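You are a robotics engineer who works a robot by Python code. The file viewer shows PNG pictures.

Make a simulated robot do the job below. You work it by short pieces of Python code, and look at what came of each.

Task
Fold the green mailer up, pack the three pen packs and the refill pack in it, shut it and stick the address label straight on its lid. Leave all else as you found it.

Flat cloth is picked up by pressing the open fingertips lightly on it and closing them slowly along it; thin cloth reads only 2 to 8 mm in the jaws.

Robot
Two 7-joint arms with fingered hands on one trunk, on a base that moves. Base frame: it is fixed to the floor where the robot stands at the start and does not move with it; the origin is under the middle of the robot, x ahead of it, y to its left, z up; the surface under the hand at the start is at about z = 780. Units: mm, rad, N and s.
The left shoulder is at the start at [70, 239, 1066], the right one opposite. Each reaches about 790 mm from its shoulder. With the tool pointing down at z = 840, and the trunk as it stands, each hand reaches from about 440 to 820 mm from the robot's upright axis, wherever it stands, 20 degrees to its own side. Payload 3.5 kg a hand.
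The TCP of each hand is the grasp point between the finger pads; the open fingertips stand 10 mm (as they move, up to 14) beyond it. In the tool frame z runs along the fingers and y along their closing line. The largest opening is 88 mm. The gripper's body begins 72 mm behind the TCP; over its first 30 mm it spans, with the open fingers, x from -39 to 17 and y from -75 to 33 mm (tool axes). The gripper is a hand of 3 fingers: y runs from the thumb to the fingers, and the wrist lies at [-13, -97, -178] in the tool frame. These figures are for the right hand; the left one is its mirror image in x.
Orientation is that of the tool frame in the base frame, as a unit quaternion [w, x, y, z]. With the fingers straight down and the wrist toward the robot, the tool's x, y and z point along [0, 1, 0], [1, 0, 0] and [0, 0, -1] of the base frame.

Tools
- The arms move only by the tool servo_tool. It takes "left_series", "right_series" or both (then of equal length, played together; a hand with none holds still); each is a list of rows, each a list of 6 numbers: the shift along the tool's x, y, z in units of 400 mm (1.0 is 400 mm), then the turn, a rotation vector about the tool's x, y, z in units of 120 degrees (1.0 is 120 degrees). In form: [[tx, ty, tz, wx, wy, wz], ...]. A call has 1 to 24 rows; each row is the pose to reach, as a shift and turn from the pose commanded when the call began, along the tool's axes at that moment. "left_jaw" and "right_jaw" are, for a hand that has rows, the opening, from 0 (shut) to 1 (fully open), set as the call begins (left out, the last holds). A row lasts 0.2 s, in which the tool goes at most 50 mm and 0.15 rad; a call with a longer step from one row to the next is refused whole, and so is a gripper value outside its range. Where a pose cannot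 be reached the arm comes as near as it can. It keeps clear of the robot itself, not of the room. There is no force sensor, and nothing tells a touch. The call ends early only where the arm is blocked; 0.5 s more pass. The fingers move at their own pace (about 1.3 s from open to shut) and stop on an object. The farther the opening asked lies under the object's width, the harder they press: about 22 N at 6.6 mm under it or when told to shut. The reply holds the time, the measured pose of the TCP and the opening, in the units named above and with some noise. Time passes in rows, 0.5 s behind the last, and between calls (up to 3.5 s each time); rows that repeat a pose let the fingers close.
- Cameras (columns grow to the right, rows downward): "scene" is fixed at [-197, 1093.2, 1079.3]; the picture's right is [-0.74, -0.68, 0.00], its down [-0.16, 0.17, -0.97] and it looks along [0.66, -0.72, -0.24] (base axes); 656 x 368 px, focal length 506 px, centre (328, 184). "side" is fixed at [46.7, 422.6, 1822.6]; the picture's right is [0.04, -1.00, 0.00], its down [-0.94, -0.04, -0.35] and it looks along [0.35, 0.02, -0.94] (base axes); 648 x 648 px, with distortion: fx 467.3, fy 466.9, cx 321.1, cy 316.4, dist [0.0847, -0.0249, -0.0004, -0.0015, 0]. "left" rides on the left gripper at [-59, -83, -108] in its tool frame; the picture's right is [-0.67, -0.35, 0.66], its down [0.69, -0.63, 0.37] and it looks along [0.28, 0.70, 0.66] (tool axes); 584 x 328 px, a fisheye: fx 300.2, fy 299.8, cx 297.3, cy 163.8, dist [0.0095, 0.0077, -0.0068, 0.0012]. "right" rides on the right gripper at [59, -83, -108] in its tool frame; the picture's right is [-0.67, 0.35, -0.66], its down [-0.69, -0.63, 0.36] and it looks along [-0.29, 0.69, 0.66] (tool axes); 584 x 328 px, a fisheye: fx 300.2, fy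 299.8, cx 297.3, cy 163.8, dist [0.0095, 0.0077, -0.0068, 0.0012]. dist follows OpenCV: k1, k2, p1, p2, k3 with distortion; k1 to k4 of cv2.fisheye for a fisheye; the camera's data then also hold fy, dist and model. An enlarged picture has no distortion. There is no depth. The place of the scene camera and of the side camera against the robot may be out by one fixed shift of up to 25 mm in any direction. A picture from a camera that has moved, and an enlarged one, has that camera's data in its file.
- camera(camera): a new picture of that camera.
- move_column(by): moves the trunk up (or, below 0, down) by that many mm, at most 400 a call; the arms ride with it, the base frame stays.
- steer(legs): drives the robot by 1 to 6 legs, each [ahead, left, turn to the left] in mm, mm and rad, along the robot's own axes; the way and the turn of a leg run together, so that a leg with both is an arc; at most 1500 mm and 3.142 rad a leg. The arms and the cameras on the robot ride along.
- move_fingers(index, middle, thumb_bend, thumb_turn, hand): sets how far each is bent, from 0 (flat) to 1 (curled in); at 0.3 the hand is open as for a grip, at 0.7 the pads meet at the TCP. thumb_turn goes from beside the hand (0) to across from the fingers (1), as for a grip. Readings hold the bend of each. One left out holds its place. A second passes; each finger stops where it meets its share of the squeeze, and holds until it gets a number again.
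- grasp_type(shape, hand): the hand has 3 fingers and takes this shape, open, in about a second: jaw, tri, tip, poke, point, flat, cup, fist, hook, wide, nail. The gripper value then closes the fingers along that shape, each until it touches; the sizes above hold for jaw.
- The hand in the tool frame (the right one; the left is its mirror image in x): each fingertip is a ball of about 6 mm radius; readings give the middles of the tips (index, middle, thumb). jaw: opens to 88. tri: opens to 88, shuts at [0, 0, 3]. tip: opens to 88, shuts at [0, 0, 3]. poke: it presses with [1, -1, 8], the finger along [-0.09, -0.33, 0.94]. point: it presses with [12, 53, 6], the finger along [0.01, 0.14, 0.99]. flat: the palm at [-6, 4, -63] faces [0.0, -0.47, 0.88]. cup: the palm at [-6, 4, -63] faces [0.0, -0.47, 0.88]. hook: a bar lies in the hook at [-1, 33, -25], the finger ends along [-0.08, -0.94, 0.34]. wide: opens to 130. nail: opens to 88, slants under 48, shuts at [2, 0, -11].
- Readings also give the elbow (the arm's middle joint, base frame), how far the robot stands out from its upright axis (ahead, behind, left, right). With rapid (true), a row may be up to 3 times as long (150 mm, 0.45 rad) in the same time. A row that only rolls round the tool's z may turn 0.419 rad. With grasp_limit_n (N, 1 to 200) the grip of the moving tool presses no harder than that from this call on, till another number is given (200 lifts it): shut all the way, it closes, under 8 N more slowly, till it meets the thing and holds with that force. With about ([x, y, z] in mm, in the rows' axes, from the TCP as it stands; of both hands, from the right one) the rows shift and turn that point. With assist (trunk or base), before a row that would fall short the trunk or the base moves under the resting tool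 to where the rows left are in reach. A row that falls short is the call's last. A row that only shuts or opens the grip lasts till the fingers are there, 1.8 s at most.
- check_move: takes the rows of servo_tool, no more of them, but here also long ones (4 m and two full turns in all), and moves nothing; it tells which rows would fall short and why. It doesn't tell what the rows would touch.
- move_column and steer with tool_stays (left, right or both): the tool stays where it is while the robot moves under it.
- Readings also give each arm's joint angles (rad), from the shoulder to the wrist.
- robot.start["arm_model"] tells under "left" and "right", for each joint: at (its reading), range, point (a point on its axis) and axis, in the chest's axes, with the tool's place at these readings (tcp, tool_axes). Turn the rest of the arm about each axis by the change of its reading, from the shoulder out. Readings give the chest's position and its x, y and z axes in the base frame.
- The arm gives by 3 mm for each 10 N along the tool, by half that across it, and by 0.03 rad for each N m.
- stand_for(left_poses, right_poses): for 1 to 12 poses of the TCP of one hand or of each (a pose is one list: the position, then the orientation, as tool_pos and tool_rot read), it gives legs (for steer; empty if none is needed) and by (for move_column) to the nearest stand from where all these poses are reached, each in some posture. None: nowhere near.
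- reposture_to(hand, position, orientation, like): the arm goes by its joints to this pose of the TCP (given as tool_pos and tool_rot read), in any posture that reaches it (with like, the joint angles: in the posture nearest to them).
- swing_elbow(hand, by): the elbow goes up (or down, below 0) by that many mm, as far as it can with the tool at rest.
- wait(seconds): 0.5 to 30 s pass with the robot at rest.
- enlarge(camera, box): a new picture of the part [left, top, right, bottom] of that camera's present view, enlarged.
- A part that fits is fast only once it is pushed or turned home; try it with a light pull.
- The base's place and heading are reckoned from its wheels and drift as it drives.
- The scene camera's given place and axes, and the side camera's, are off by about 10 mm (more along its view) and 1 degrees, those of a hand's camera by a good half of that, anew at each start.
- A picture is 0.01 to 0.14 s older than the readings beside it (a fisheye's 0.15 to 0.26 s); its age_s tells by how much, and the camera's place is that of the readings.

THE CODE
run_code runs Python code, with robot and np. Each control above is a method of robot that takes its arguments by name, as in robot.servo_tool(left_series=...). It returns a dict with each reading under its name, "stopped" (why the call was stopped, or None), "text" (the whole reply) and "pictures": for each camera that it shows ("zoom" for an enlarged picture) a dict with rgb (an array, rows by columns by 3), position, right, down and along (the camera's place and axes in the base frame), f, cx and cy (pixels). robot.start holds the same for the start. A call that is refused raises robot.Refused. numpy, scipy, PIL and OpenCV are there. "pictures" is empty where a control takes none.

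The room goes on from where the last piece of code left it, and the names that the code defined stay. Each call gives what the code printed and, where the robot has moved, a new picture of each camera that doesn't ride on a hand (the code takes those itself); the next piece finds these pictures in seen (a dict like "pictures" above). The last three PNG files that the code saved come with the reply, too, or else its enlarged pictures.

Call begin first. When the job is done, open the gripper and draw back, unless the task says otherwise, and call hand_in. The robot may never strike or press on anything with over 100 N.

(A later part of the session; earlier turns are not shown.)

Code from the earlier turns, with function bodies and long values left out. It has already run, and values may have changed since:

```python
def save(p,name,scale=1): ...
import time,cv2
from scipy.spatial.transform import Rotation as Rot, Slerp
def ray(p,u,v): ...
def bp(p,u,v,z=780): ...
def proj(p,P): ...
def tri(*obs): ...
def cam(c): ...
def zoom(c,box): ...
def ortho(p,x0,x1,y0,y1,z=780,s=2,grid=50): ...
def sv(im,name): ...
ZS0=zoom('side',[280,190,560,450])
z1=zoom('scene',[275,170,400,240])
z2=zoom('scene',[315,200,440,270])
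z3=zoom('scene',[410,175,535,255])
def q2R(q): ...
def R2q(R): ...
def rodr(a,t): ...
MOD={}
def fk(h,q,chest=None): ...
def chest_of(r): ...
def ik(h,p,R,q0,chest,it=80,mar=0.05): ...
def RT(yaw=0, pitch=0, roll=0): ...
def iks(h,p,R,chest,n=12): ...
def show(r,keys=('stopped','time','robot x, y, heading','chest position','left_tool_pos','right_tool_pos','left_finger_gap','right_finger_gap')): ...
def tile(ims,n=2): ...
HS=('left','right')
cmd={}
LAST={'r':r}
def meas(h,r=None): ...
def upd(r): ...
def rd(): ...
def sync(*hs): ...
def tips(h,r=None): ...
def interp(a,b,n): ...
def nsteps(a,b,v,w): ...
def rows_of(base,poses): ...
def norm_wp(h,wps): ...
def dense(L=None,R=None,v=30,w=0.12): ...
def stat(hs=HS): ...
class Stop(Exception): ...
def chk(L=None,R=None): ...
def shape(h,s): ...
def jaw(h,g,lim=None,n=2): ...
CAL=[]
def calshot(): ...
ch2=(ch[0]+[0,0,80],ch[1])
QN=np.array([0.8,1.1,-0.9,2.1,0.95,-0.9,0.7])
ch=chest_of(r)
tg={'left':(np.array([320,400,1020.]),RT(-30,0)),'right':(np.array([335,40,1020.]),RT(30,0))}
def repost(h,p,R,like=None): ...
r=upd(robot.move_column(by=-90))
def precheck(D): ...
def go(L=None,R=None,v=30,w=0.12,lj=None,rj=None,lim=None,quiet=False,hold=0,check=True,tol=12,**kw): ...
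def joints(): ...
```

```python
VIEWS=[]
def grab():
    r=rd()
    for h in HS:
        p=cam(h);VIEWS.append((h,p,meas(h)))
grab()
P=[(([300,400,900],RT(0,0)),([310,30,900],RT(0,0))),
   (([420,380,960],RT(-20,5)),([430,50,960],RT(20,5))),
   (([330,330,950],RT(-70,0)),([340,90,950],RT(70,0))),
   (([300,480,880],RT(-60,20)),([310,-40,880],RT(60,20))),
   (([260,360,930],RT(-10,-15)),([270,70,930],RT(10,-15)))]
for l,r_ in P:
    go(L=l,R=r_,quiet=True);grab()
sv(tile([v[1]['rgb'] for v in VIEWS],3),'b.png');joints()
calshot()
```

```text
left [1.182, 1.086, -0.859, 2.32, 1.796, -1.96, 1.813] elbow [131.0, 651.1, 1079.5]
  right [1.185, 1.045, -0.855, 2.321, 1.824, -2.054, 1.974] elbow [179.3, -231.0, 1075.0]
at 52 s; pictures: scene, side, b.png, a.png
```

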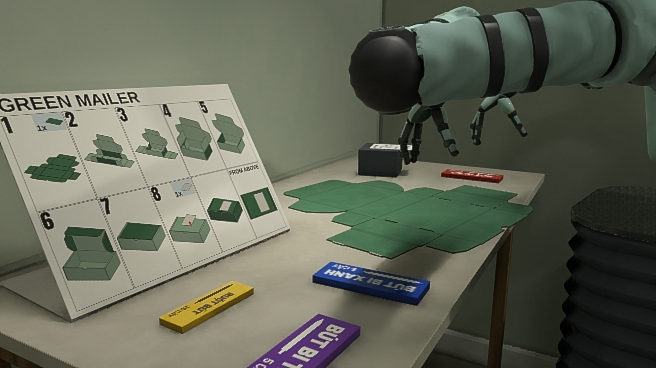

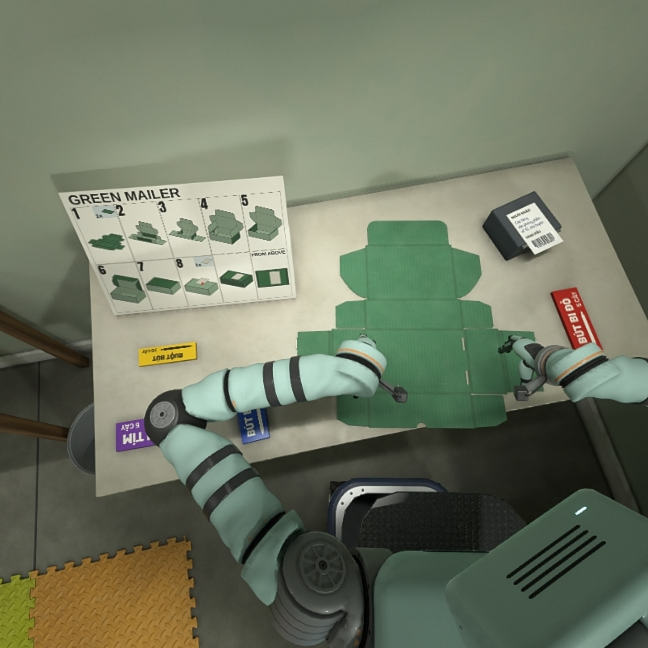

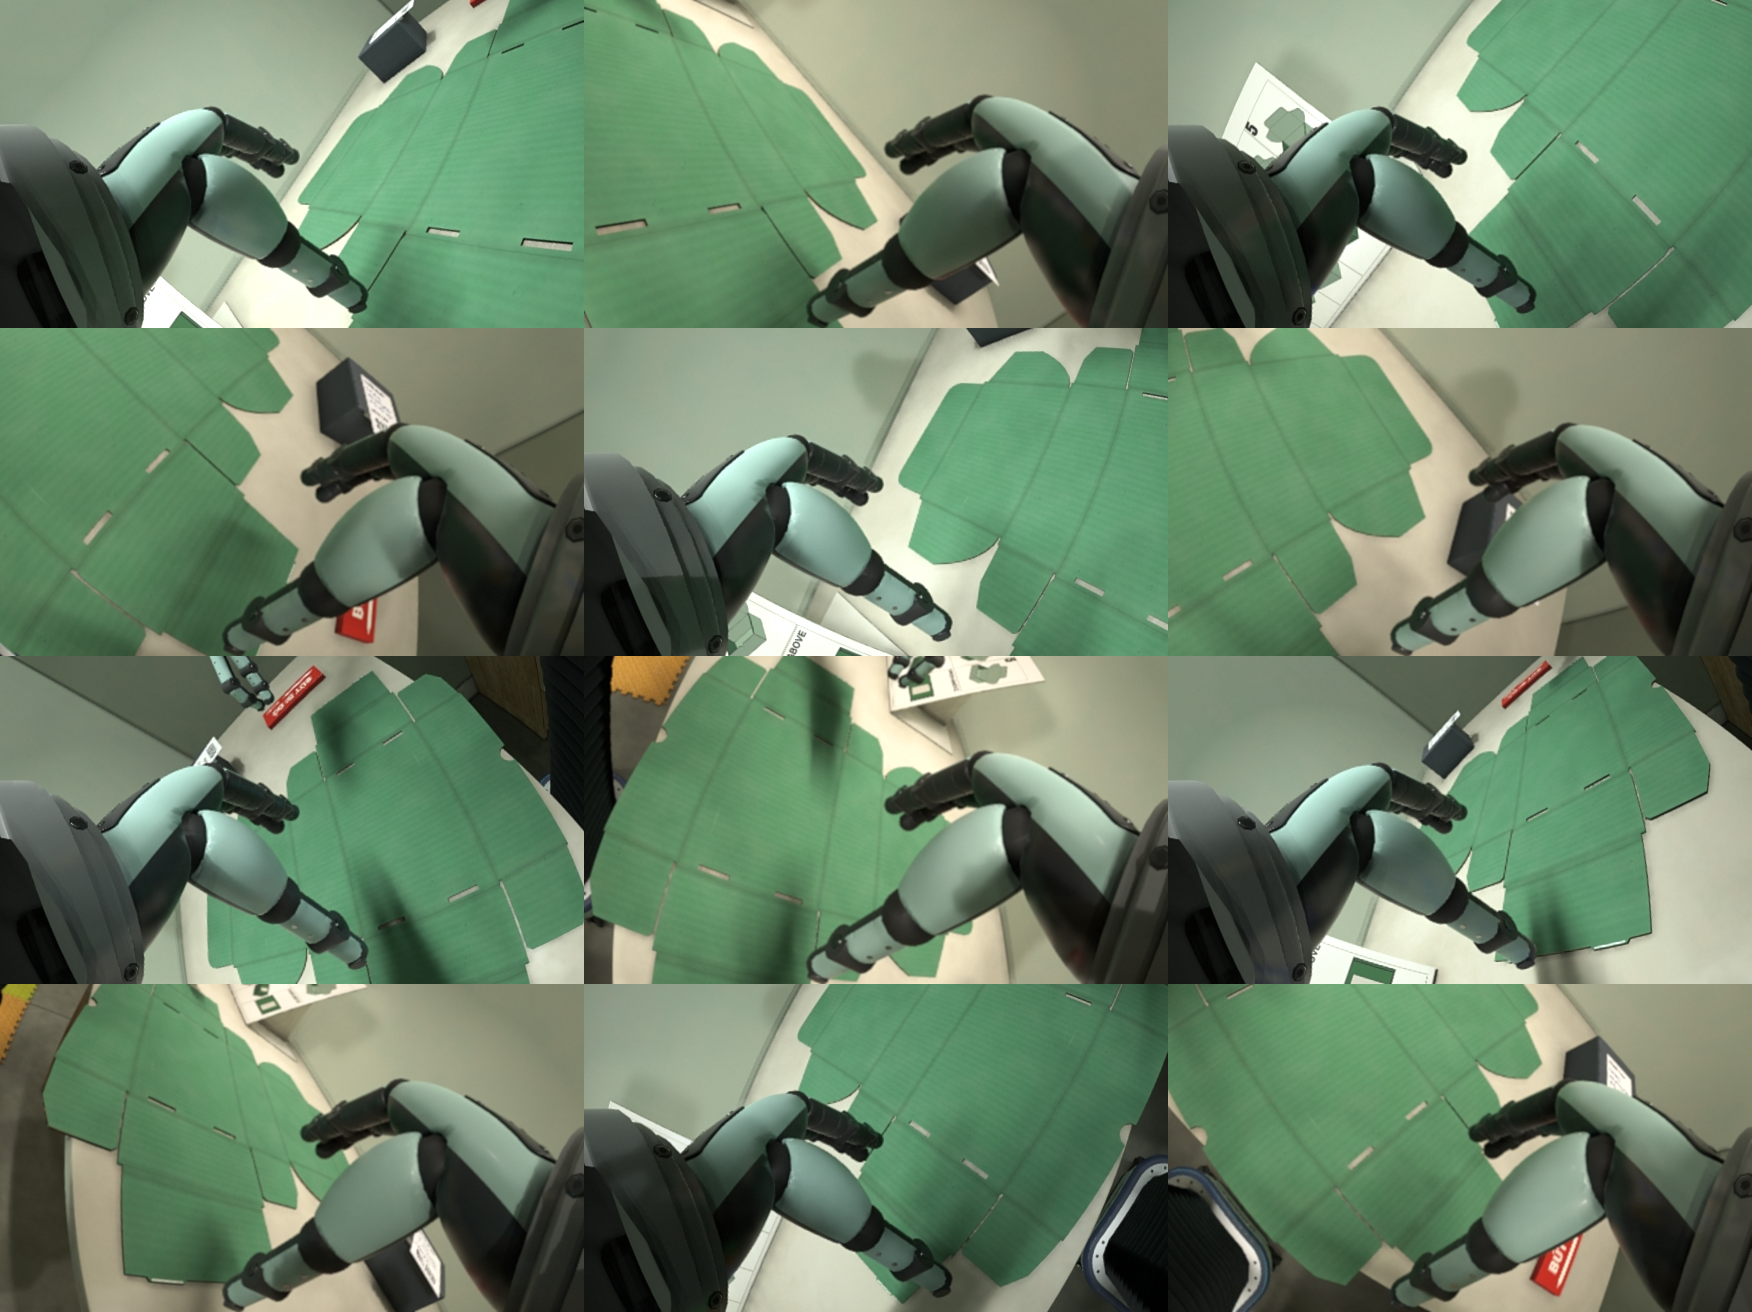

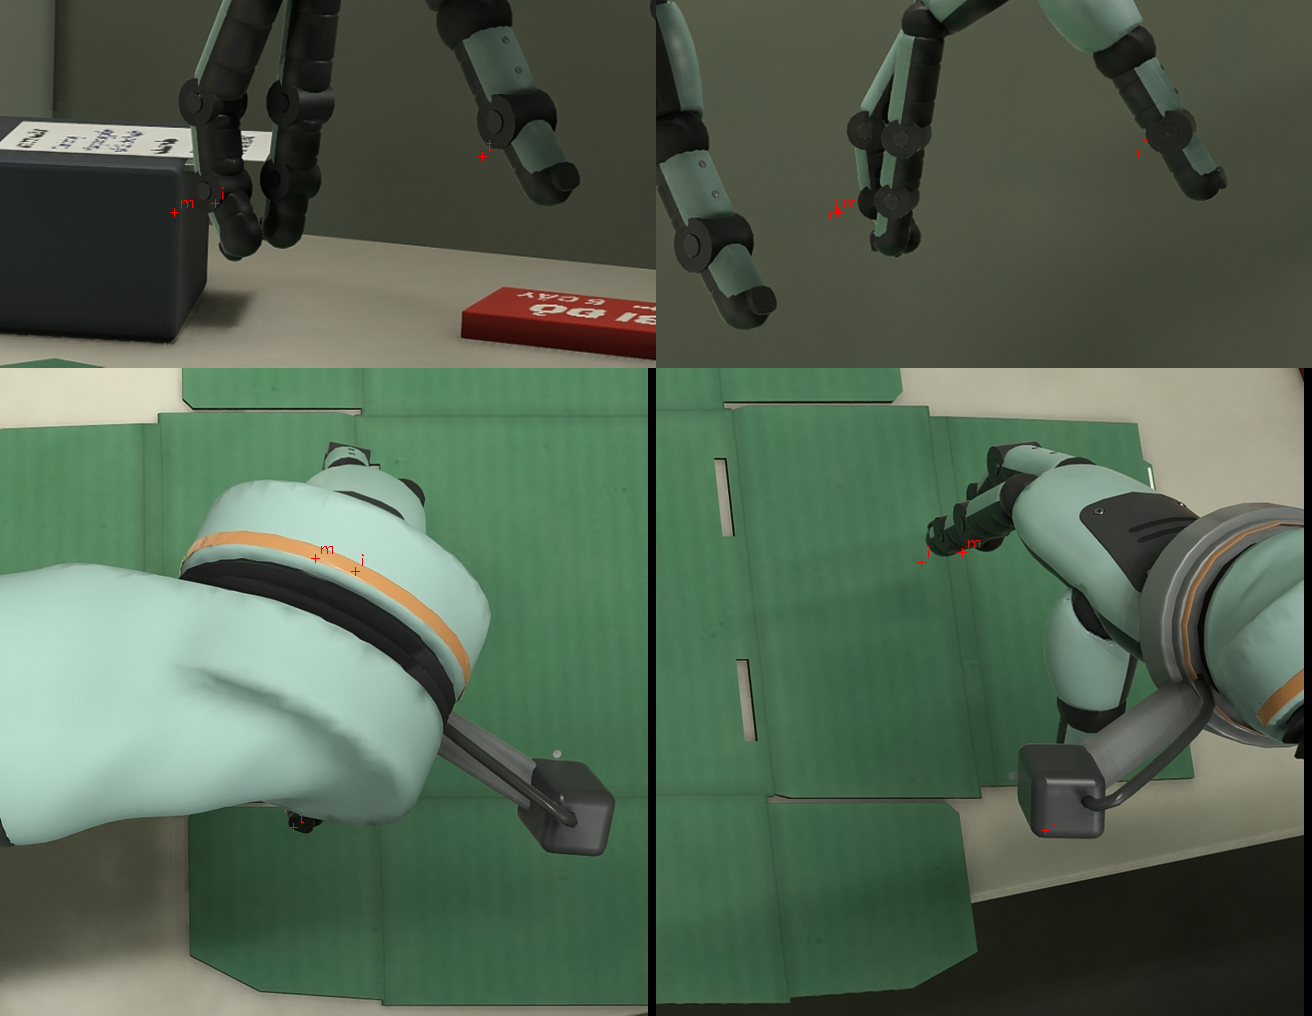

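```python
from scipy.optimize import least_squares
def green(im):
    f=im.astype('float32')+1
    g=(f[...,1]-f[...,0])/(f[...,1]+f[...,0])
    return (np.clip((g-0.04)/0.14,0,1)*np.clip((f[...,1]-25)/25,0,1)).astype('float32')
FP=[(306,610),(312,737),(659,593),(665,720),(191,250),(742,224),(296,198),(634,185),(300,428),(650,413),(182,465),(771,440),(186,550),(773,524),(919,535),(927,756),(53,795),(181,800),(800,773),(790,530),(200,892),(198,805),(312,92),(612,80),(293,551),(668,534),(300,797),(680,779)]
F0=np.array([[750-r/1.6,520-c/1.6,780] for c,r in FP])
def patch(p,P,half,s=2): return ortho(p,P[0]-half,P[0]+half,P[1]-half,P[1]+half,z=P[2],s=s,grid=0)
TM=[green(patch(ZS0,P,18)) for P in F0]
def match(p,k,P,search=22,thr=0.85):
    uv=proj(p,P)[0];H,W=p['rgb'].shape[:2]
    if (P-p['position'])@p['along']<50 or not(8<uv[0]<W-8 and 8<uv[1]<H-8):return None
    im=green(patch(p,P,18+search));m=cv2.matchTemplate(im,TM[k],cv2.TM_CCOEFF_NORMED)
    _,mx,_,(c,r)=cv2.minMaxLoc(m)
    if mx<thr or c in(0,m.shape[1]-1) or r in (0,m.shape[0]-1):return None
    dc=.5*(m[r,c-1]-m[r,c+1])/(m[r,c-1]-2*mx+m[r,c+1]);dr=.5*(m[r-1,c]-m[r+1,c])/(m[r-1,c]-2*mx+m[r+1,c])
    Q=P+np.array([search-(r+dr)/2,search-(c+dc)/2,0])
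    return proj(p,Q)[0],mx,Q-P
OBS=[]
for i,(h,p,_) in enumerate(VIEWS):
    ds=[]
    for k,P in enumerate(F0):
        m=match(p,k,P)
        if m: OBS.append((i,k,m[0]));ds.append(m[2][:2])
    print(i,h,len(ds),np.median(ds,0),np.std(ds,0))
```

```text
0 left 11 [-10.6  10.8] [6.5 7.4]
1 right 13 [-16.1  10.1] [2.4 2.7]
2 left 8 [-8.   3.5] [5.1 1.9]
3 right 12 [-11.6  13.2] [6.1 6.8]
4 left 11 [-8.6  5.3] [5.5 6.5]
5 right 13 [-16.1  12.3] [2.3 2.4]
6 left 16 [-9.7 12. ] [4.7 7.9]
7 right 13 [-14.7   8.3] [1.4 1.3]
8 left 9 [-7.5  2.1] [5.1 3.2]
9 right 12 [-14.4   9.8] [2.9 1.6]
10 left 9 [-7.5  2.4] [4.6 4.7]
11 right 10 [-10.9  13.5] [1.3 2.7]
at 52 s; pictures: none, as the robot has not moved
```

```python
PK=[(0,0,0,278,120),(0,0,1,229,122),(0,0,2,561,302),(0,1,0,252,151),(0,1,2,523,281),(0,2,0,356,131),(0,3,0,318,144),(0,3,2,373,464),
(1,0,1,325,99),(1,0,0,367,98),(1,0,2,449,307),(1,2,0,412,194),(1,3,0,290,184),(1,3,2,392,434),
(2,0,1,242,240),(2,0,0,283,229),(2,0,2,546,184),(2,1,0,235,239),(2,1,2,546,183),(2,3,0,284,172)]
def corr(p,x):
    B=np.array([p['right'],p['down'],p['along']]).T
    U,_,V=np.linalg.svd(B);B=U@V
    B2=B@Rot.from_rotvec(np.radians(x[3:6])).as_matrix()
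    q=dict(p);q['position']=np.array(p['position'])+B@x[:3];q['right'],q['down'],q['along']=B2.T;return q
CI={'left':0,'right':1,'side':2,'scene':3}
SOB=[(ZS0,k,proj(ZS0,P)[0]) for k,P in enumerate(F0)]
COB=[]
def resid(x):
    C=x[:24].reshape(4,6);z=x[24];F=np.c_[x[25:].reshape(-1,2),np.full(len(F0),z)];out=[]
    for i,(h,p,_) in enumerate(VIEWS):
        o=[(k,uv) for j,k,uv in OBS if j==i]
        if o: out.append(((proj(corr(p,C[CI[h]]),F[[k for k,_ in o]])-np.array([u for _,u in o]))/0.8).ravel())
    out.append(((proj(corr(ZS0,C[2]),F)-np.array([u for _,_,u in SOB]))/0.5).ravel())
    for p,k,uv in COB: out.append((proj(corr(p,C[3]),F[k])[0]-uv)/(p['f']/1500))
    for a,b,t,u,v in PK:
        c,h,zp,T=CAL[a][b];d=np.linalg.norm(T[t]-zp['position'])
        out.append((proj(corr(zp,C[CI[c]]),T[t])[0]-[u,v])*d/zp['f']/0.8)
    out.append((C[:2]/[5,5,5,.7,.7,.7]).ravel());out.append((C[2:]/[25,25,25,1.5,1.5,1.5]).ravel())
    return np.concatenate(out)
x0=np.r_[np.zeros(24),783,(F0[:,:2]+[-12,8]).ravel()]
sol=least_squares(resid,x0,loss='cauchy',f_scale=1.5);X=sol.x
print(X[:24].reshape(4,6),X[24]);rr=resid(X);print(np.median(np.abs(rr)),(np.abs(rr)>3).mean())
def rematch():
    global OBS,COB
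    C=X[:24].reshape(4,6);F=np.c_[X[25:].reshape(-1,2),np.full(len(F0),X[24])]
    zs=corr(ZS0,C[2])
    for k in range(len(F)): TM[k]=green(patch(zs,F[k],18))
    OBS=[];COB=[]
    for i,(h,p,_) in enumerate(VIEWS):
        for k,P in enumerate(F):
            m=match(corr(p,C[CI[h]]),k,P,search=6,thr=.88)
            if m:OBS.append((i,k,m[0]))
    for p in (z1,z2,z3):
        for k,P in enumerate(F):
            m=match(corr(p,C[3]),k,P,search=14,thr=.88)
            if m:COB.append((p,k,m[0]))
    print(len(OBS),len(COB))
for it in range(2):
    rematch();sol=least_squares(resid,X,loss='cauchy',f_scale=1.5);X=sol.x
    print(np.round(X[:24].reshape(4,6),2).tolist(),X[24]);rr=resid(X);print(np.median(np.abs(rr)),(np.abs(rr)>3).mean())
print(rr[-24-2*len(PK):-24].reshape(-1,2).T)
```

```text
[[ -5.1   2.1 -11.5   0.2   0.1  -0.3]
 [  2.8   1.9   2.7  -0.3   0.    0.3]
 [  1.3  -4.5   6.5  -0.8  -0.3   0. ]
 [ -7.7  -2.2 -13.1   0.2  -0.7  -0.5]] 780.7183772523
0.4149563372776086 0.030456852791878174
148 26
[[-6.43, 1.89, -12.94, 0.29, 0.08, -0.5], [4.12, 1.19, 1.98, -0.26, 0.02, 0.29], [-1.06, -3.12, 5.84, -0.69, -0.18, -0.05], [-8.11, -2.44, -18.42, 0.11, -0.78, -0.4]] 782.3800193838593
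0.37275228693240514 0.01282051282051282
150 29
[[-6.27, 2.13, -12.86, 0.32, 0.06, -0.52], [4.07, 1.14, 1.95, -0.28, 0.03, 0.29], [-0.95, -3.1, 5.73, -0.69, -0.19, -0.05], [-8.12, -2.56, -18.63, 0.1, -0.79, -0.39]] 782.2977420807846
0.3986859981779842 0.008368200836820083
[[ 0.2  1.2  4.1  0.9  1.4 -0.3  0.5  0.6  0.7  0.4  0.8 -1.2  2.4  2.6 -0.1 -0.3  0.1 -0.6 -2.7  0. ]
 [ 0.2  0.8 -0.1 -0.7 -2.4  3.9  3.7 -0.4 -0.2  0.1 -2.5  2.3  3.  -0.2 -2.  -1.2 -0.7  0.1 -1.2  0.1]]
at 52 s; pictures: none, as the robot has not moved
```

```python
CC={c:X[:24].reshape(4,6)[i].copy() for c,i in CI.items()}
def cam(c): return corr(robot.camera(camera=c)['pictures'][c],CC[c])
def zoom(c,box): return corr(robot.enlarge(camera=c,box=[float(b) for b in box])['pictures']['zoom'],CC[c])
SIDE=cam('side');SCENE=cam('scene')
def zat(c,P,half):
    p=SIDE if c=='side' else (SCENE if c=='scene' else cam(c))
    u,v=proj(p,P)[0];d=(np.array(P)-p['position'])@p['along'];s=half*p['f']/d;H,W=p['rgb'].shape[:2];t=s*H/W
    u=np.clip(u,s,W-s);v=np.clip(v,t,H-t)
    return zoom(c,[u-s,v-t,u+s,v+t])
PARK={'left':(np.array([200,640,960.]),RT(-20,0)),'right':(np.array([270,-190,960.]),RT(20,0))}
go(L=PARK['left'],R=PARK['right']);joints()
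ims=[]
for h in HS:
    p=cam(h);im=np.array(p['rgb']).copy()
    for a,b in proj(p,tips(h)): cv2.circle(im,(int(round(a)),int(round(b))),2,(255,0,0),-1)
    ims.append(im)
sv(tile(ims),'b.png')
# box frame
BX={'o':np.array([321.,224.,782.3]),'a':2.6}
def B(x,y,z=0):
    a=np.radians(BX['a']);return BX['o']+np.array([x*np.cos(a)-y*np.sin(a),x*np.sin(a)+y*np.cos(a),z])
def Binv(P):
    a=np.radians(BX['a']);d=np.array(P)-BX['o'];return np.stack([d[...,0]*np.cos(a)+d[...,1]*np.sin(a),-d[...,0]*np.sin(a)+d[...,1]*np.cos(a),d[...,2]],-1)
def RB(yaw=0,pitch=0,roll=0): return RT(yaw+BX['a'],pitch,roll)
def bortho(ps,x0,x1,y0,y1,z=0,s=2,grid=50):
    if isinstance(ps,dict):ps=[ps]
    xs=np.arange(x1,x0,-1/s);ys=np.arange(y1,y0,-1/s);Xg,Yg=np.meshgrid(xs,ys,indexing='ij');a=np.radians(BX['a'])
    P=np.stack([Xg.ravel()*np.cos(a)-Yg.ravel()*np.sin(a),Xg.ravel()*np.sin(a)+Yg.ravel()*np.cos(a),np.full(Xg.size,z)],1)+BX['o']
    im=np.zeros(Xg.shape+(3,),'uint8')
    for p in ps:
        uv=proj(p,P).reshape(Xg.shape+(2,)).astype('float32');H,W=p['rgb'].shape[:2]
        m=(uv[...,0]>1)&(uv[...,0]<W-2)&(uv[...,1]>1)&(uv[...,1]<H-2)
        im[m]=cv2.remap(np.ascontiguousarray(p['rgb']).astype('uint8'),uv[...,0],uv[...,1],cv2.INTER_CUBIC)[m]
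    if grid:
        for x in range(int(np.ceil(x0/grid))*grid,int(x1),grid):
            r=int(round((x1-x)*s));cv2.putText(im,str(x),(2,r+4),0,.4,(255,0,0),1)
            for y in range(int(np.ceil(y0/grid))*grid,int(y1),grid):
                c=int(round((y1-y)*s));cv2.drawMarker(im,(c,r),(255,0,0),0,5,1)
        for y in range(int(np.ceil(y0/grid))*grid,int(y1),grid):
            c=int(round((y1-y)*s));cv2.putText(im,str(y),(c-12,12),0,.4,(255,0,0),1)
    return im
F=np.c_[X[25:].reshape(-1,2),np.full(len(F0),X[24])]
BX['o'][:2]=F[:4,:2].mean(0);d=(F[0]+F[1]-F[2]-F[3]);BX['a']=np.degrees(np.arctan2(-d[0],d[1]));print(BX)
ZZ=[zat('side',B(x,y),170) for x in (-20,240) for y in (150,-150)]
sv(bortho(ZZ,-170,390,-300,300,s=2.5),'a.png')
```

```text
left tcp [199.2 639.2 959.5] err [-0.8 -0.8 -0.5] rot err [ 0.  -0.3 -0.2] gap 84.9 tips [[242.6, 618.0, 957.1], [249.1, 630.6, 956.4], [152.3, 655.5, 958.0]]
 right tcp [ 269.1 -190.6  959.8] err [-0.9 -0.6 -0.2] rot err [ 0.3 -0.  -0. ] gap 87.9 tips [[313.1, -169.4, 957.7], [320.0, -182.5, 957.1], [221.7, -207.5, 958.8]]
  left [-0.375, 1.265, 0.757, 2.166, 1.977, -1.454, 0.319] elbow [-160.7, 722.5, 1057.6]
  right [-0.164, 1.307, 0.56, 2.187, 1.838, -1.477, 0.569] elbow [-71.2, -340.0, 1052.3]
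{'o': array([324.8, 222.5, 782.3]), 'a': np.float64(2.7999790387504593)}
at 54 s; pictures: scene, side, b.png, a.png
```

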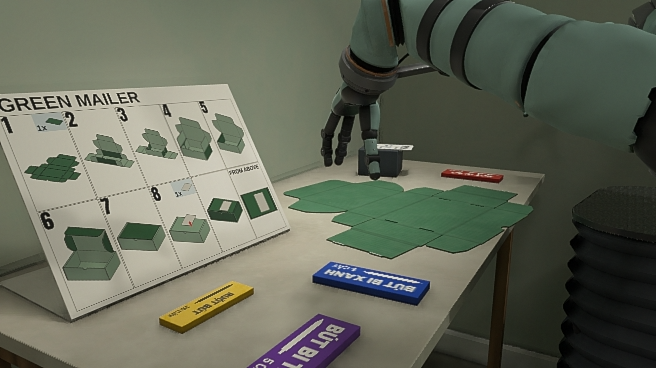

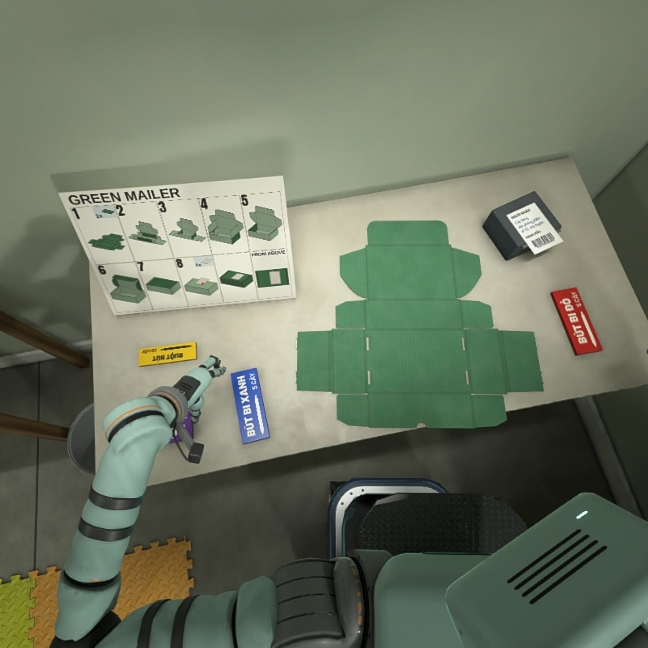

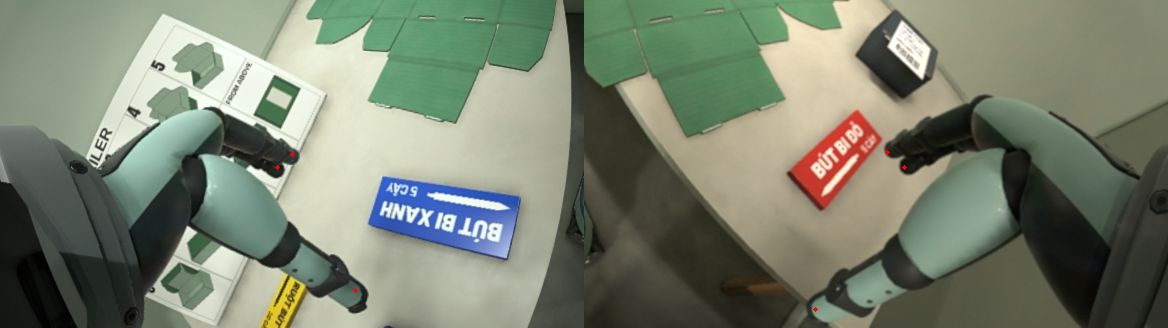

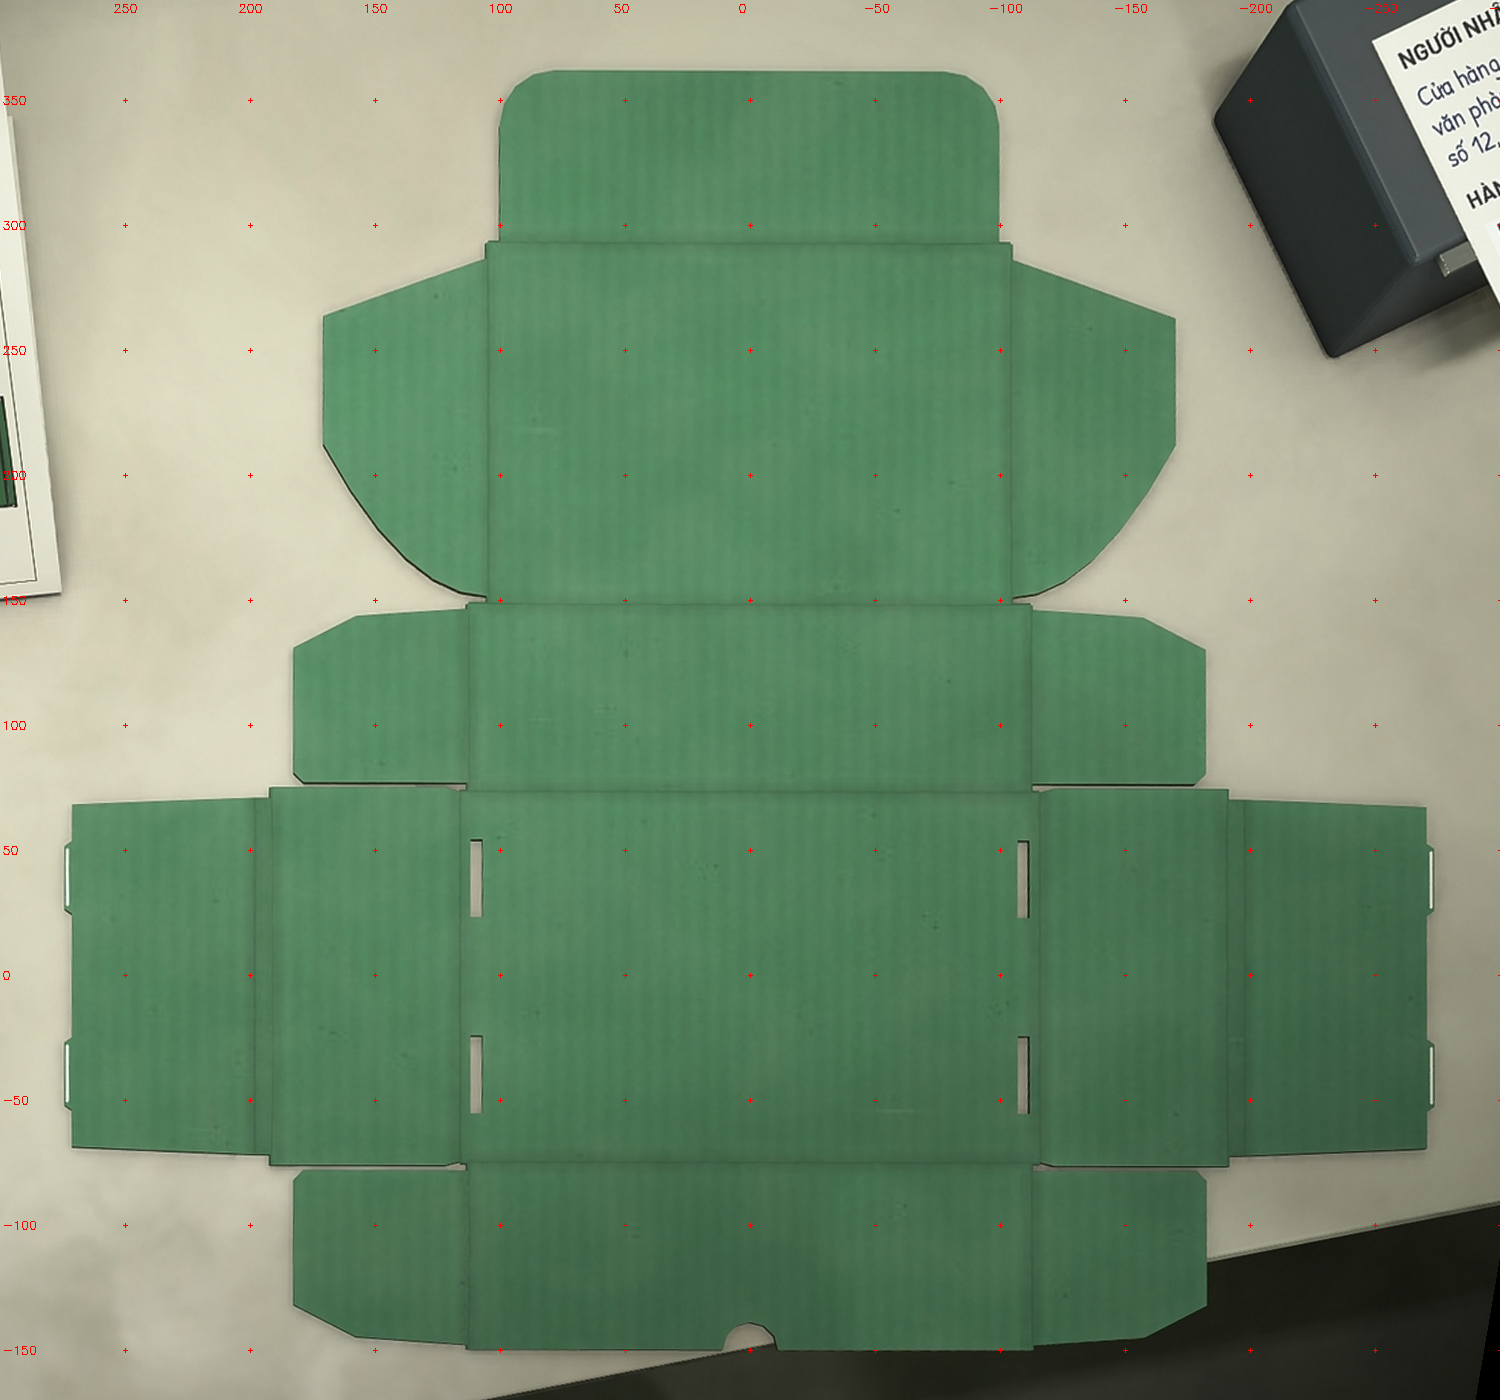

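```python
BX['o']=B(-0.5,0,0);BX['a']=2.7
ANG=dict(f=0,b=0,lid=0,tuck=0,efl=0,efr=0,ebl=0,ebr=0,sl=0,sr=0,pl=0,pr=0,il=0,ir=0,wl=0,wr=0)
def hinge(T,pt,axis,deg):
    R=rodr(np.array(axis,float),np.radians(deg));pt=np.array([pt[0],pt[1],-1.5]);return (T[0]@R,T[0]@(pt-R@pt)+T[1])
def frames(A=None):
    A={**ANG,**(A or {})};I=(np.eye(3),np.zeros(3));T={'floor':I}
    T['f']=hinge(I,(-74.3,0),(0,1,0),A['f']);T['b']=hinge(I,(74.3,0),(0,-1,0),A['b'])
    T['lid']=hinge(T['b'],(149.3,0),(0,-1,0),A['lid']);T['tuck']=hinge(T['lid'],(293.8,0),(0,-1,0),A['tuck'])
    for n,s in (('l',1),('r',-1)):
        T['ef'+n]=hinge(T['f'],(0,s*112.7),(s,0,0),A['ef'+n]);T['eb'+n]=hinge(T['b'],(0,s*112.7),(s,0,0),A['eb'+n])
        T['s'+n]=hinge(I,(0,s*116),(s,0,0),A['s'+n]);T['p'+n]=hinge(T['s'+n],(0,s*191.5),(s,0,0),A['p'+n]);T['i'+n]=hinge(T['p'+n],(0,s*198),(s,0,0),A['i'+n])
        T['w'+n]=hinge(T['lid'],(0,s*105),(s,0,0),A['w'+n])
    return T
POLY={'floor':[(-74.3,-116),(-74.3,116),(74.3,116),(74.3,-116)],'f':[(-74.3,-113),(-149.3,-113),(-149.3,113),(-74.3,113)],'b':[(74.3,-113),(149.3,-113),(149.3,113),(74.3,113)],
'lid':[(149.3,-105),(293.8,-105),(293.8,105),(149.3,105)],'tuck':[(293.8,-100),(341,-100),(355,-94),(362,-79),(362,79),(355,94),(341,100),(293.8,100)]}
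for n,s in (('l',1),('r',-1)):
    e=[(77.3,112.7),(77.3,178.5),(81,182.5),(131.3,182.5),(144,157.5),(147,112.7)]
    POLY['eb'+n]=[(x,s*y) for x,y in e];POLY['ef'+n]=[(-x,s*y) for x,y in e]
    POLY['s'+n]=[(x,s*y) for x,y in [(-75.3,116),(-75.3,191.5),(75.3,191.5),(75.3,116)]]
    POLY['p'+n]=[(x,s*y) for x,y in [(-71,198),(-71,191.5),(71,191.5),(71,198)]]
    POLY['i'+n]=[(x,s*y) for x,y in [(-71,198),(-68.5,271),(-53,271),(-51,274),(-27,274),(-25,271),(25,271),(27,274),(51,274),(53,271),(68.5,271),(71,198)]]
    POLY['w'+n]=[(x,s*y) for x,y in [(151,105),(153,115),(158,127),(176,148),(212.5,170.3),(263.5,170.3),(286.5,105)]]
def PP(k,x,y,z=-1.5,A=None):
    R,t=frames(A)[k];return R@np.array([x,y,z])+t
def W(p): return B(*p)
def overlay(p,A=None,keys=None,col=(255,60,60)):
    im=np.array(p['rgb']).astype('uint8').copy();T=frames(A)
    for k in (keys or POLY):
        R,t=T[k];pts=np.array([R@np.array([x,y,-1.5])+t for x,y in POLY[k]]);pts=np.vstack([pts,pts[:1]])
        dn=np.vstack([np.linspace(pts[i],pts[i+1],6) for i in range(len(pts)-1)])
        Wd=np.array([W(q) for q in dn])
        if ((Wd-p['position'])@p['along']).min()<10:continue
        cv2.polylines(im,[np.round(proj(p,Wd)*16).astype('int32')],False,col,1,cv2.LINE_AA,4)
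    return im
def btips(h): return Binv(tips(h))
def bstat(hs=HS):
    for h in hs:
        p,R=meas(h);print(f' {h} box tcp',Binv(p),'err',Binv(p)-Binv(cmd[h][0]),'tips',np.round(btips(h),1).tolist(),'bend',LAST['r'][h+'_bend'])
go(L=[(B(0,200,170),RB(-60)),(B(35,45,60),RB(-90))],quiet=True)
for z in (15,11,9,7,5):
    go(L=B(35,45,z),v=15,quiet=True);bstat(['left'])
joints()
```

```text
CHECK: ['left hand would fall short: row 8, 9, 10, 11, 12, 13, 14, 15, 16, 17, 18, 19, 20, 21, 22, 23, 24 (row 8: the arm is stretched; short by 60.0 mm and 0.0 rad; no clear posture reaches the last pose from here; it does with the base 318.0 mm ahead and 318.0 to the left and the trunk moved by -150.0; with assist the robot looks for a place from which the rows are in reach)'] of 24
Traceback (most recent call last):
  File "code21", line 42, in <module>
    go(L=B(35,45,z),v=15,quiet=True);bstat(['left'])
    ~~^^^^^^^^^^^^^^^^^^^^^^^^^^^^^^
  File "code16", line 18, in go
    if check and not precheck(D): raise Stop('unreachable')
                                  ^^^^^^^^^^^^^^^^^^^^^^^^^
Stop: unreachable
at 59 s; pictures: scene, side
```

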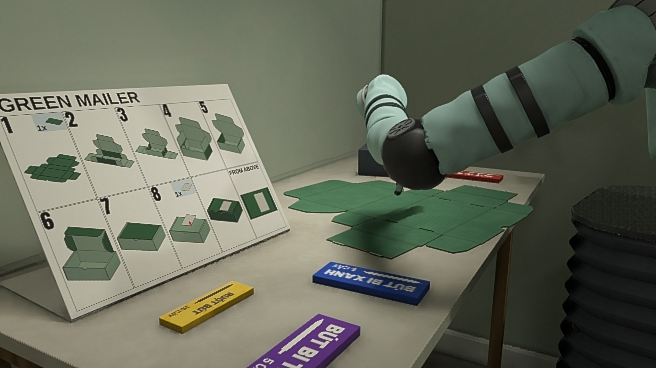

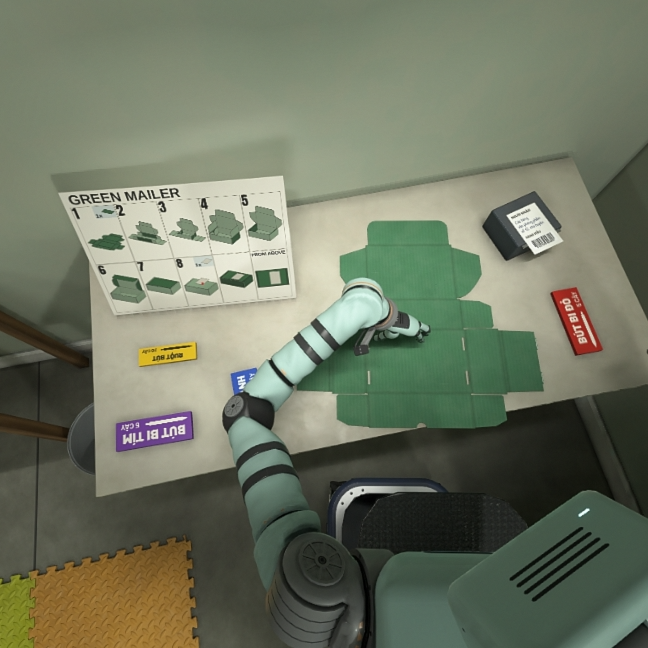

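```python
def norm_wp(h,wps):
    if isinstance(wps,tuple) or (isinstance(wps,np.ndarray) and wps.shape==(3,)): wps=[wps]
    out=[];R=cmd[h][1]
    for w in wps:
        if isinstance(w,tuple): p,R=w
        else: p=w
        p=np.array(p,float);assert p.shape==(3,) and R.shape==(3,3) and 735<p[2]<1400 and 0<p[0]<760 and -350<p[1]<900,p
        out.append((p,R))
    return out
for z in (15,11,9,7,5):
    go(L=B(35,45,z),v=15,quiet=True);bstat(['left'])
joints()
```

```text
left box tcp [34.5 46.2 13.6] err [-0.5  1.2 -1.4] tips [[29.5, -1.8, 11.0], [43.6, -3.6, 10.3], [33.6, 95.8, 12.3]] bend [0.31, 0.3, 0.09, 0.98]
 left box tcp [35.6 46.  11.5] err [0.6 1.  0.5] tips [[30.6, -2.0, 8.9], [44.7, -3.8, 8.2], [34.7, 95.6, 10.2]] bend [0.31, 0.3, 0.09, 0.98]
 left box tcp [35.7 45.9 11.2] err [0.7 0.9 2.2] tips [[30.8, -2.1, 8.6], [44.9, -3.9, 7.9], [34.9, 95.5, 9.9]] bend [0.31, 0.3, 0.09, 0.98]
 left box tcp [35.  45.2 10.3] err [0.  0.2 3.3] tips [[30.1, -2.8, 8.0], [44.2, -4.6, 7.4], [34.2, 94.8, 8.7]] bend [0.31, 0.3, 0.09, 0.98]
 left box tcp [34.5 45.3  9.3] err [-0.5  0.3  4.3] tips [[29.7, -2.7, 7.4], [43.8, -4.5, 6.8], [33.6, 94.9, 7.3]] bend [0.31, 0.3, 0.09, 0.98]
  left [0.925, 0.571, -0.712, 1.501, 1.784, -1.461, -0.387] elbow [138.7, 550.7, 945.1]
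  right [-0.166, 1.306, 0.557, 2.19, 1.833, -1.477, 0.572] elbow [-73.7, -338.9, 1052.1]
at 61 s; pictures: scene, side
```

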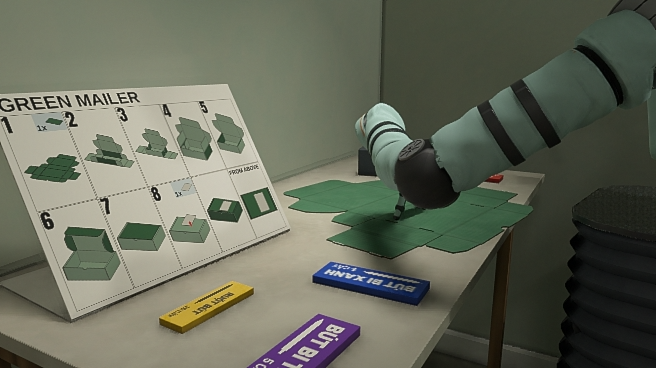

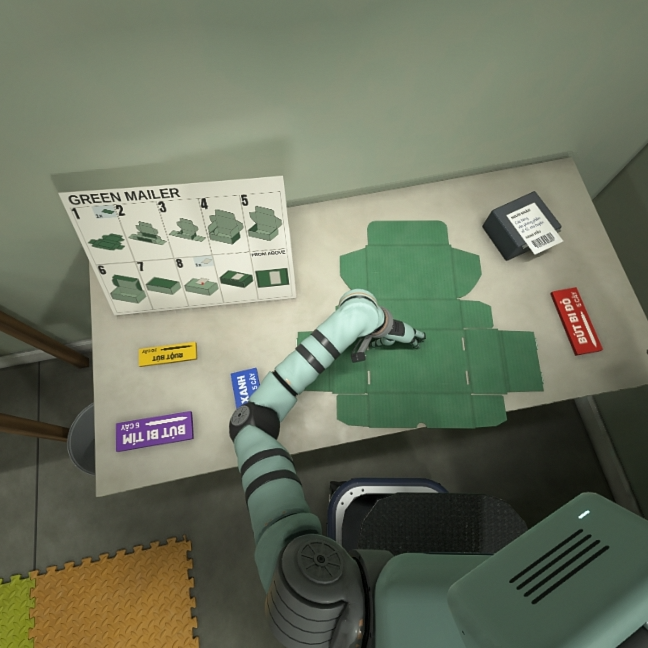

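```python
go(L=B(35,45,7),quiet=True)
r=upd(robot.swing_elbow(hand='left',by=150));bstat(['left'])
def fingers(h,**k):
    r=upd(robot.move_fingers(hand=h,**k));return r
shape('right','nail');jaw('right',0.35,n=4);print(LAST['r']['right_fingertips'],LAST['r']['right_bend'])
r=fingers('right',index=0.15);print(r['right_fingertips'],r['right_bend'])
def at(h,i,P,R,off=None):
    t=np.array(LAST['r'][h+'_fingertips'][i]) if off is None else np.array(off);return (np.array(P)-R@t,R)
TH=np.array(r['right_fingertips'][2])
Rr=RB(20,0)
go(R=[at('right',2,B(-160,-150,100),Rr),at('right',2,B(-168,-85,20),Rr)]);bstat();joints()
save(cam('right'),'a.png',1.6);save(zat('scene',B(-140,-85,10),120),'b.png',1.5)
```

```text
left box tcp [35.1 46.  10.5] err [0.1 1.  3.5] tips [[30.3, -2.0, 8.4], [44.4, -3.8, 7.9], [34.0, 95.6, 8.6]] bend [0.31, 0.3, 0.09, 0.98]
[[1.0, 20.5, -9.6], [-8.1, -3.1, -39.6], [1.1, -22.8, -12.1]] [0.66, 0.93, 0.48, 1.0]
[[6.0, 40.0, -3.6], [-8.1, -3.1, -39.6], [1.1, -22.8, -12.1]] [0.42, 0.93, 0.41, 1.0]
CHECK: ['right hand would fall short: row 6, 7, 8, 9, 10, 11, 12, 13, 14 (row 6: joint 1, 4 at its end (1 is at the shoulder); short by 7.0 mm and 0.0 rad; another posture of the arm reaches the last pose; with assist the robot looks for a place from which the rows are in reach)'] of 14
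Traceback (most recent call last):
  File "code23", line 12, in <module>
    go(R=[at('right',2,B(-160,-150,100),Rr),at('right',2,B(-168,-85,20),Rr)]);bstat();joints()
    ~~^^^^^^^^^^^^^^^^^^^^^^^^^^^^^^^^^^^^^^^^^^^^^^^^^^^^^^^^^^^^^^^^^^^^^^^
  File "code16", line 18, in go
    if check and not precheck(D): raise Stop('unreachable')
                                  ^^^^^^^^^^^^^^^^^^^^^^^^^
Stop: unreachable
at 68 s; pictures: scene, side
```

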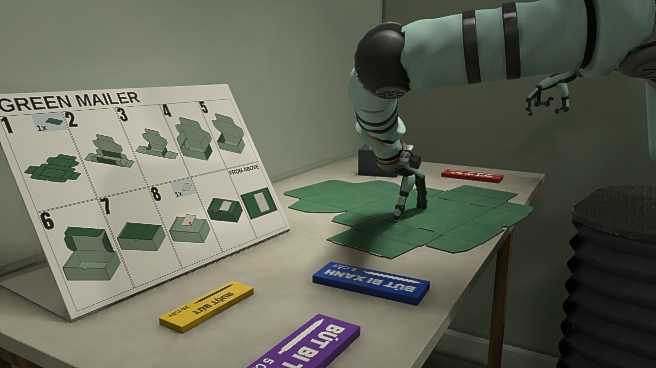

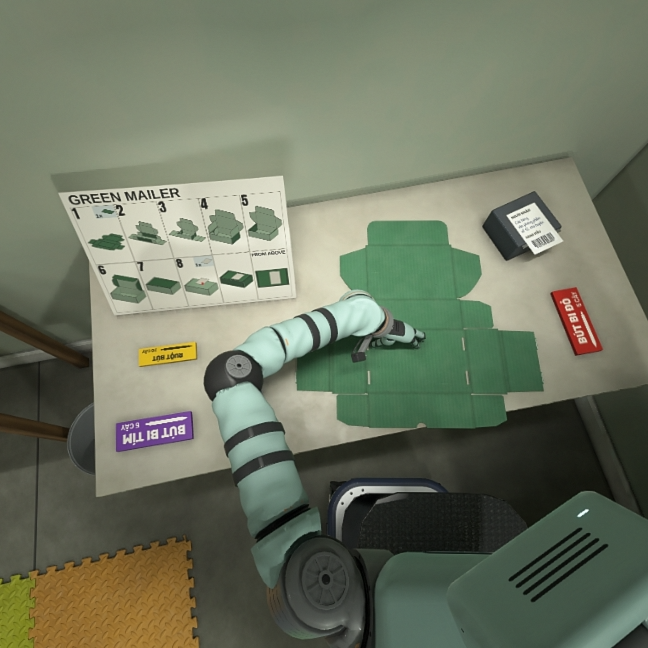

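```python
r=fingers('right',index=0.0);print(r['right_fingertips'],r['right_bend'])
r=rd();print(r['right_fingertips'],r['right_bend'])
TH=np.array(r['right_fingertips'][2])
Rr=RB(15,15)
go(R=[at('right',2,B(-70,-170,90),Rr),at('right',2,B(-100,-110,40),Rr),at('right',2,B(-168,-85,20),Rr)]);bstat();joints()
save(cam('right'),'a.png',1.6);save(zat('scene',B(-140,-85,10),120),'b.png',1.5)
```

```text
[[8.9, 75.9, -15.2], [-8.1, -3.1, -39.6], [1.1, -22.8, -12.1]] [0.07, 0.93, 0.4, 1.0]
[[9.2, 80.3, -20.6], [-8.1, -3.1, -39.6], [1.1, -22.8, -12.1]] [0.01, 0.93, 0.41, 1.0]
 right tcp [184.7 135.5 798.9] err [-0.  -0.8  2.4] rot err [-0.   0.  -0.1] gap 87.8 tips [[250.8, 166.2, 839.5], [174.5, 123.8, 836.4], [160.4, 128.9, 804.7]]
 left box tcp [34.8 46.3 10.3] err [-0.2  1.3  3.3] tips [[29.8, -1.7, 8.2], [43.5, -3.8, 8.2], [34.0, 97.2, 8.7]] bend [0.31, 0.3, 0.09, 0.98]
 right box tcp [-143.5  -80.3   16.6] err [-0.1 -0.8  2.4] tips [[-76.1, -52.8, 57.2], [-154.2, -91.5, 54.1], [-168.1, -85.7, 22.4]] bend [0.01, 0.93, 0.41, 1.0]
  left [1.461, 0.812, -1.588, 1.522, 2.217, -0.737, -0.698] elbow [195.7, 575.0, 1088.2]
  right [0.185, 0.527, -0.944, 2.489, 0.159, -1.726, 1.361] elbow [-35.7, -171.8, 843.7]
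at 73 s; pictures: scene, side, a.png, b.png
```

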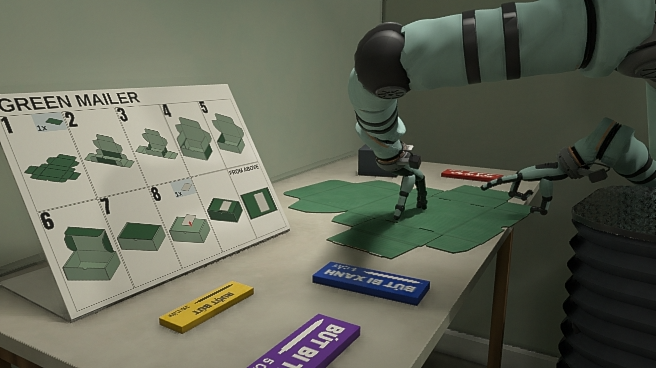

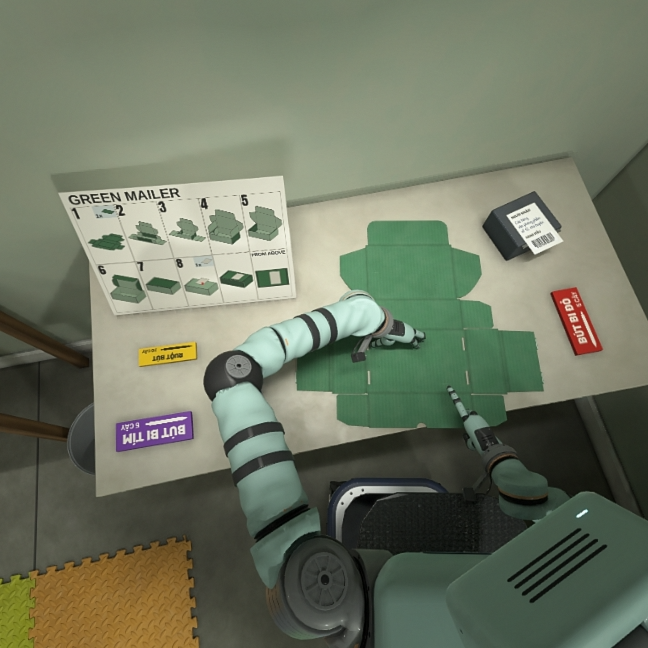

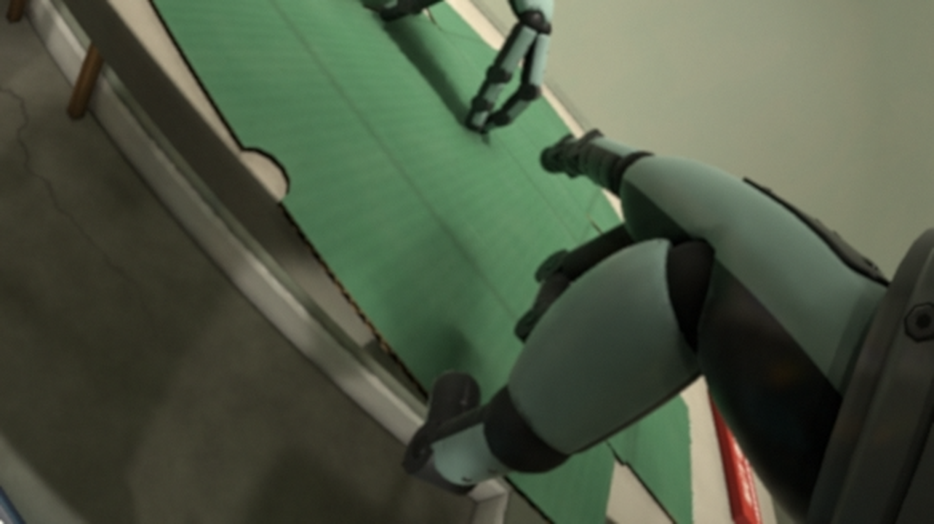

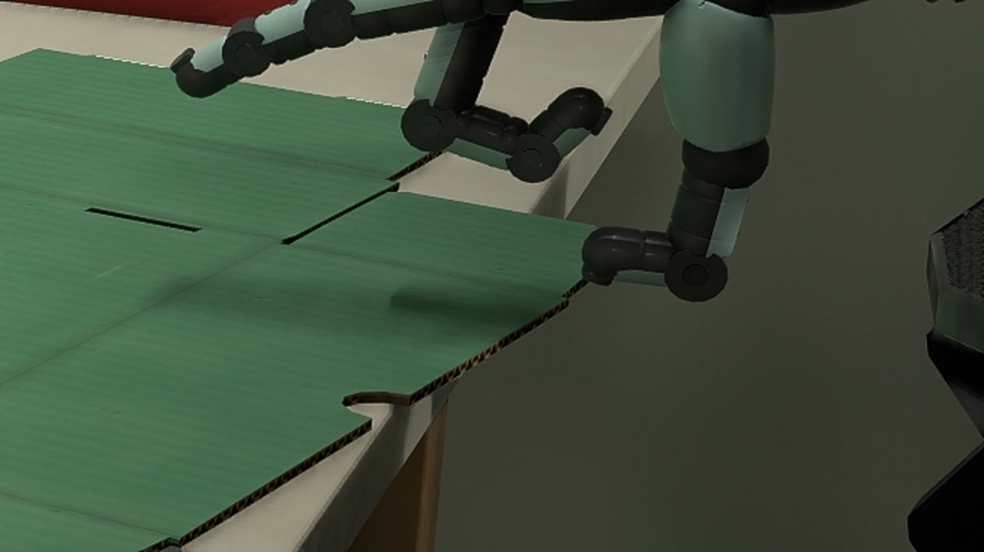

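```python
r=fingers('right',middle=0.0);r=rd();r=rd();print(r['right_fingertips'],r['right_bend'])
TH=np.array(r['right_fingertips'][2])
def arcF(th,rad=68,y=-88,off=7.5): return W(PP('f',-74.3-rad,y,-1.5-off,A={'f':th}))
go(R=[at('right',2,B(-166,-88,-14),Rr),at('right',2,B(-144,-88,-14),Rr)],v=12,quiet=True);bstat(['right'])
i1=zat('scene',B(-120,-60,20),130)['rgb']
go(R=[at('right',2,arcF(t,69),Rr) for t in range(0,46,5)],v=12,quiet=True);bstat(['right'])
i2=zat('scene',B(-120,-60,20),130)['rgb']
sv(tile([i1,i2,cam('right')['rgb'],cam('left')['rgb']]),'a.png')
```

```text
[[9.2, 80.3, -20.6], [-8.8, 46.9, -4.6], [1.1, -22.8, -12.1]] [0.01, 0.34, 0.41, 1.0]
 right box tcp [-119.1  -82.   -19.9] err [ 0.3  0.6 -0.1] tips [[-51.6, -54.3, 20.5], [-46.8, -72.3, 7.4], [-143.7, -87.4, -14.0]] bend [0.01, 0.11, 0.38, 1.0]
 right box tcp [-104.2  -80.8   36.6] err [-0.4  1.8  0.4] tips [[-36.8, -53.2, 77.3], [-23.1, -68.1, 76.2], [-131.2, -86.9, 40.4]] bend [0.01, 0.0, 0.38, 1.0]
at 79 s; pictures: scene, side, a.png
```

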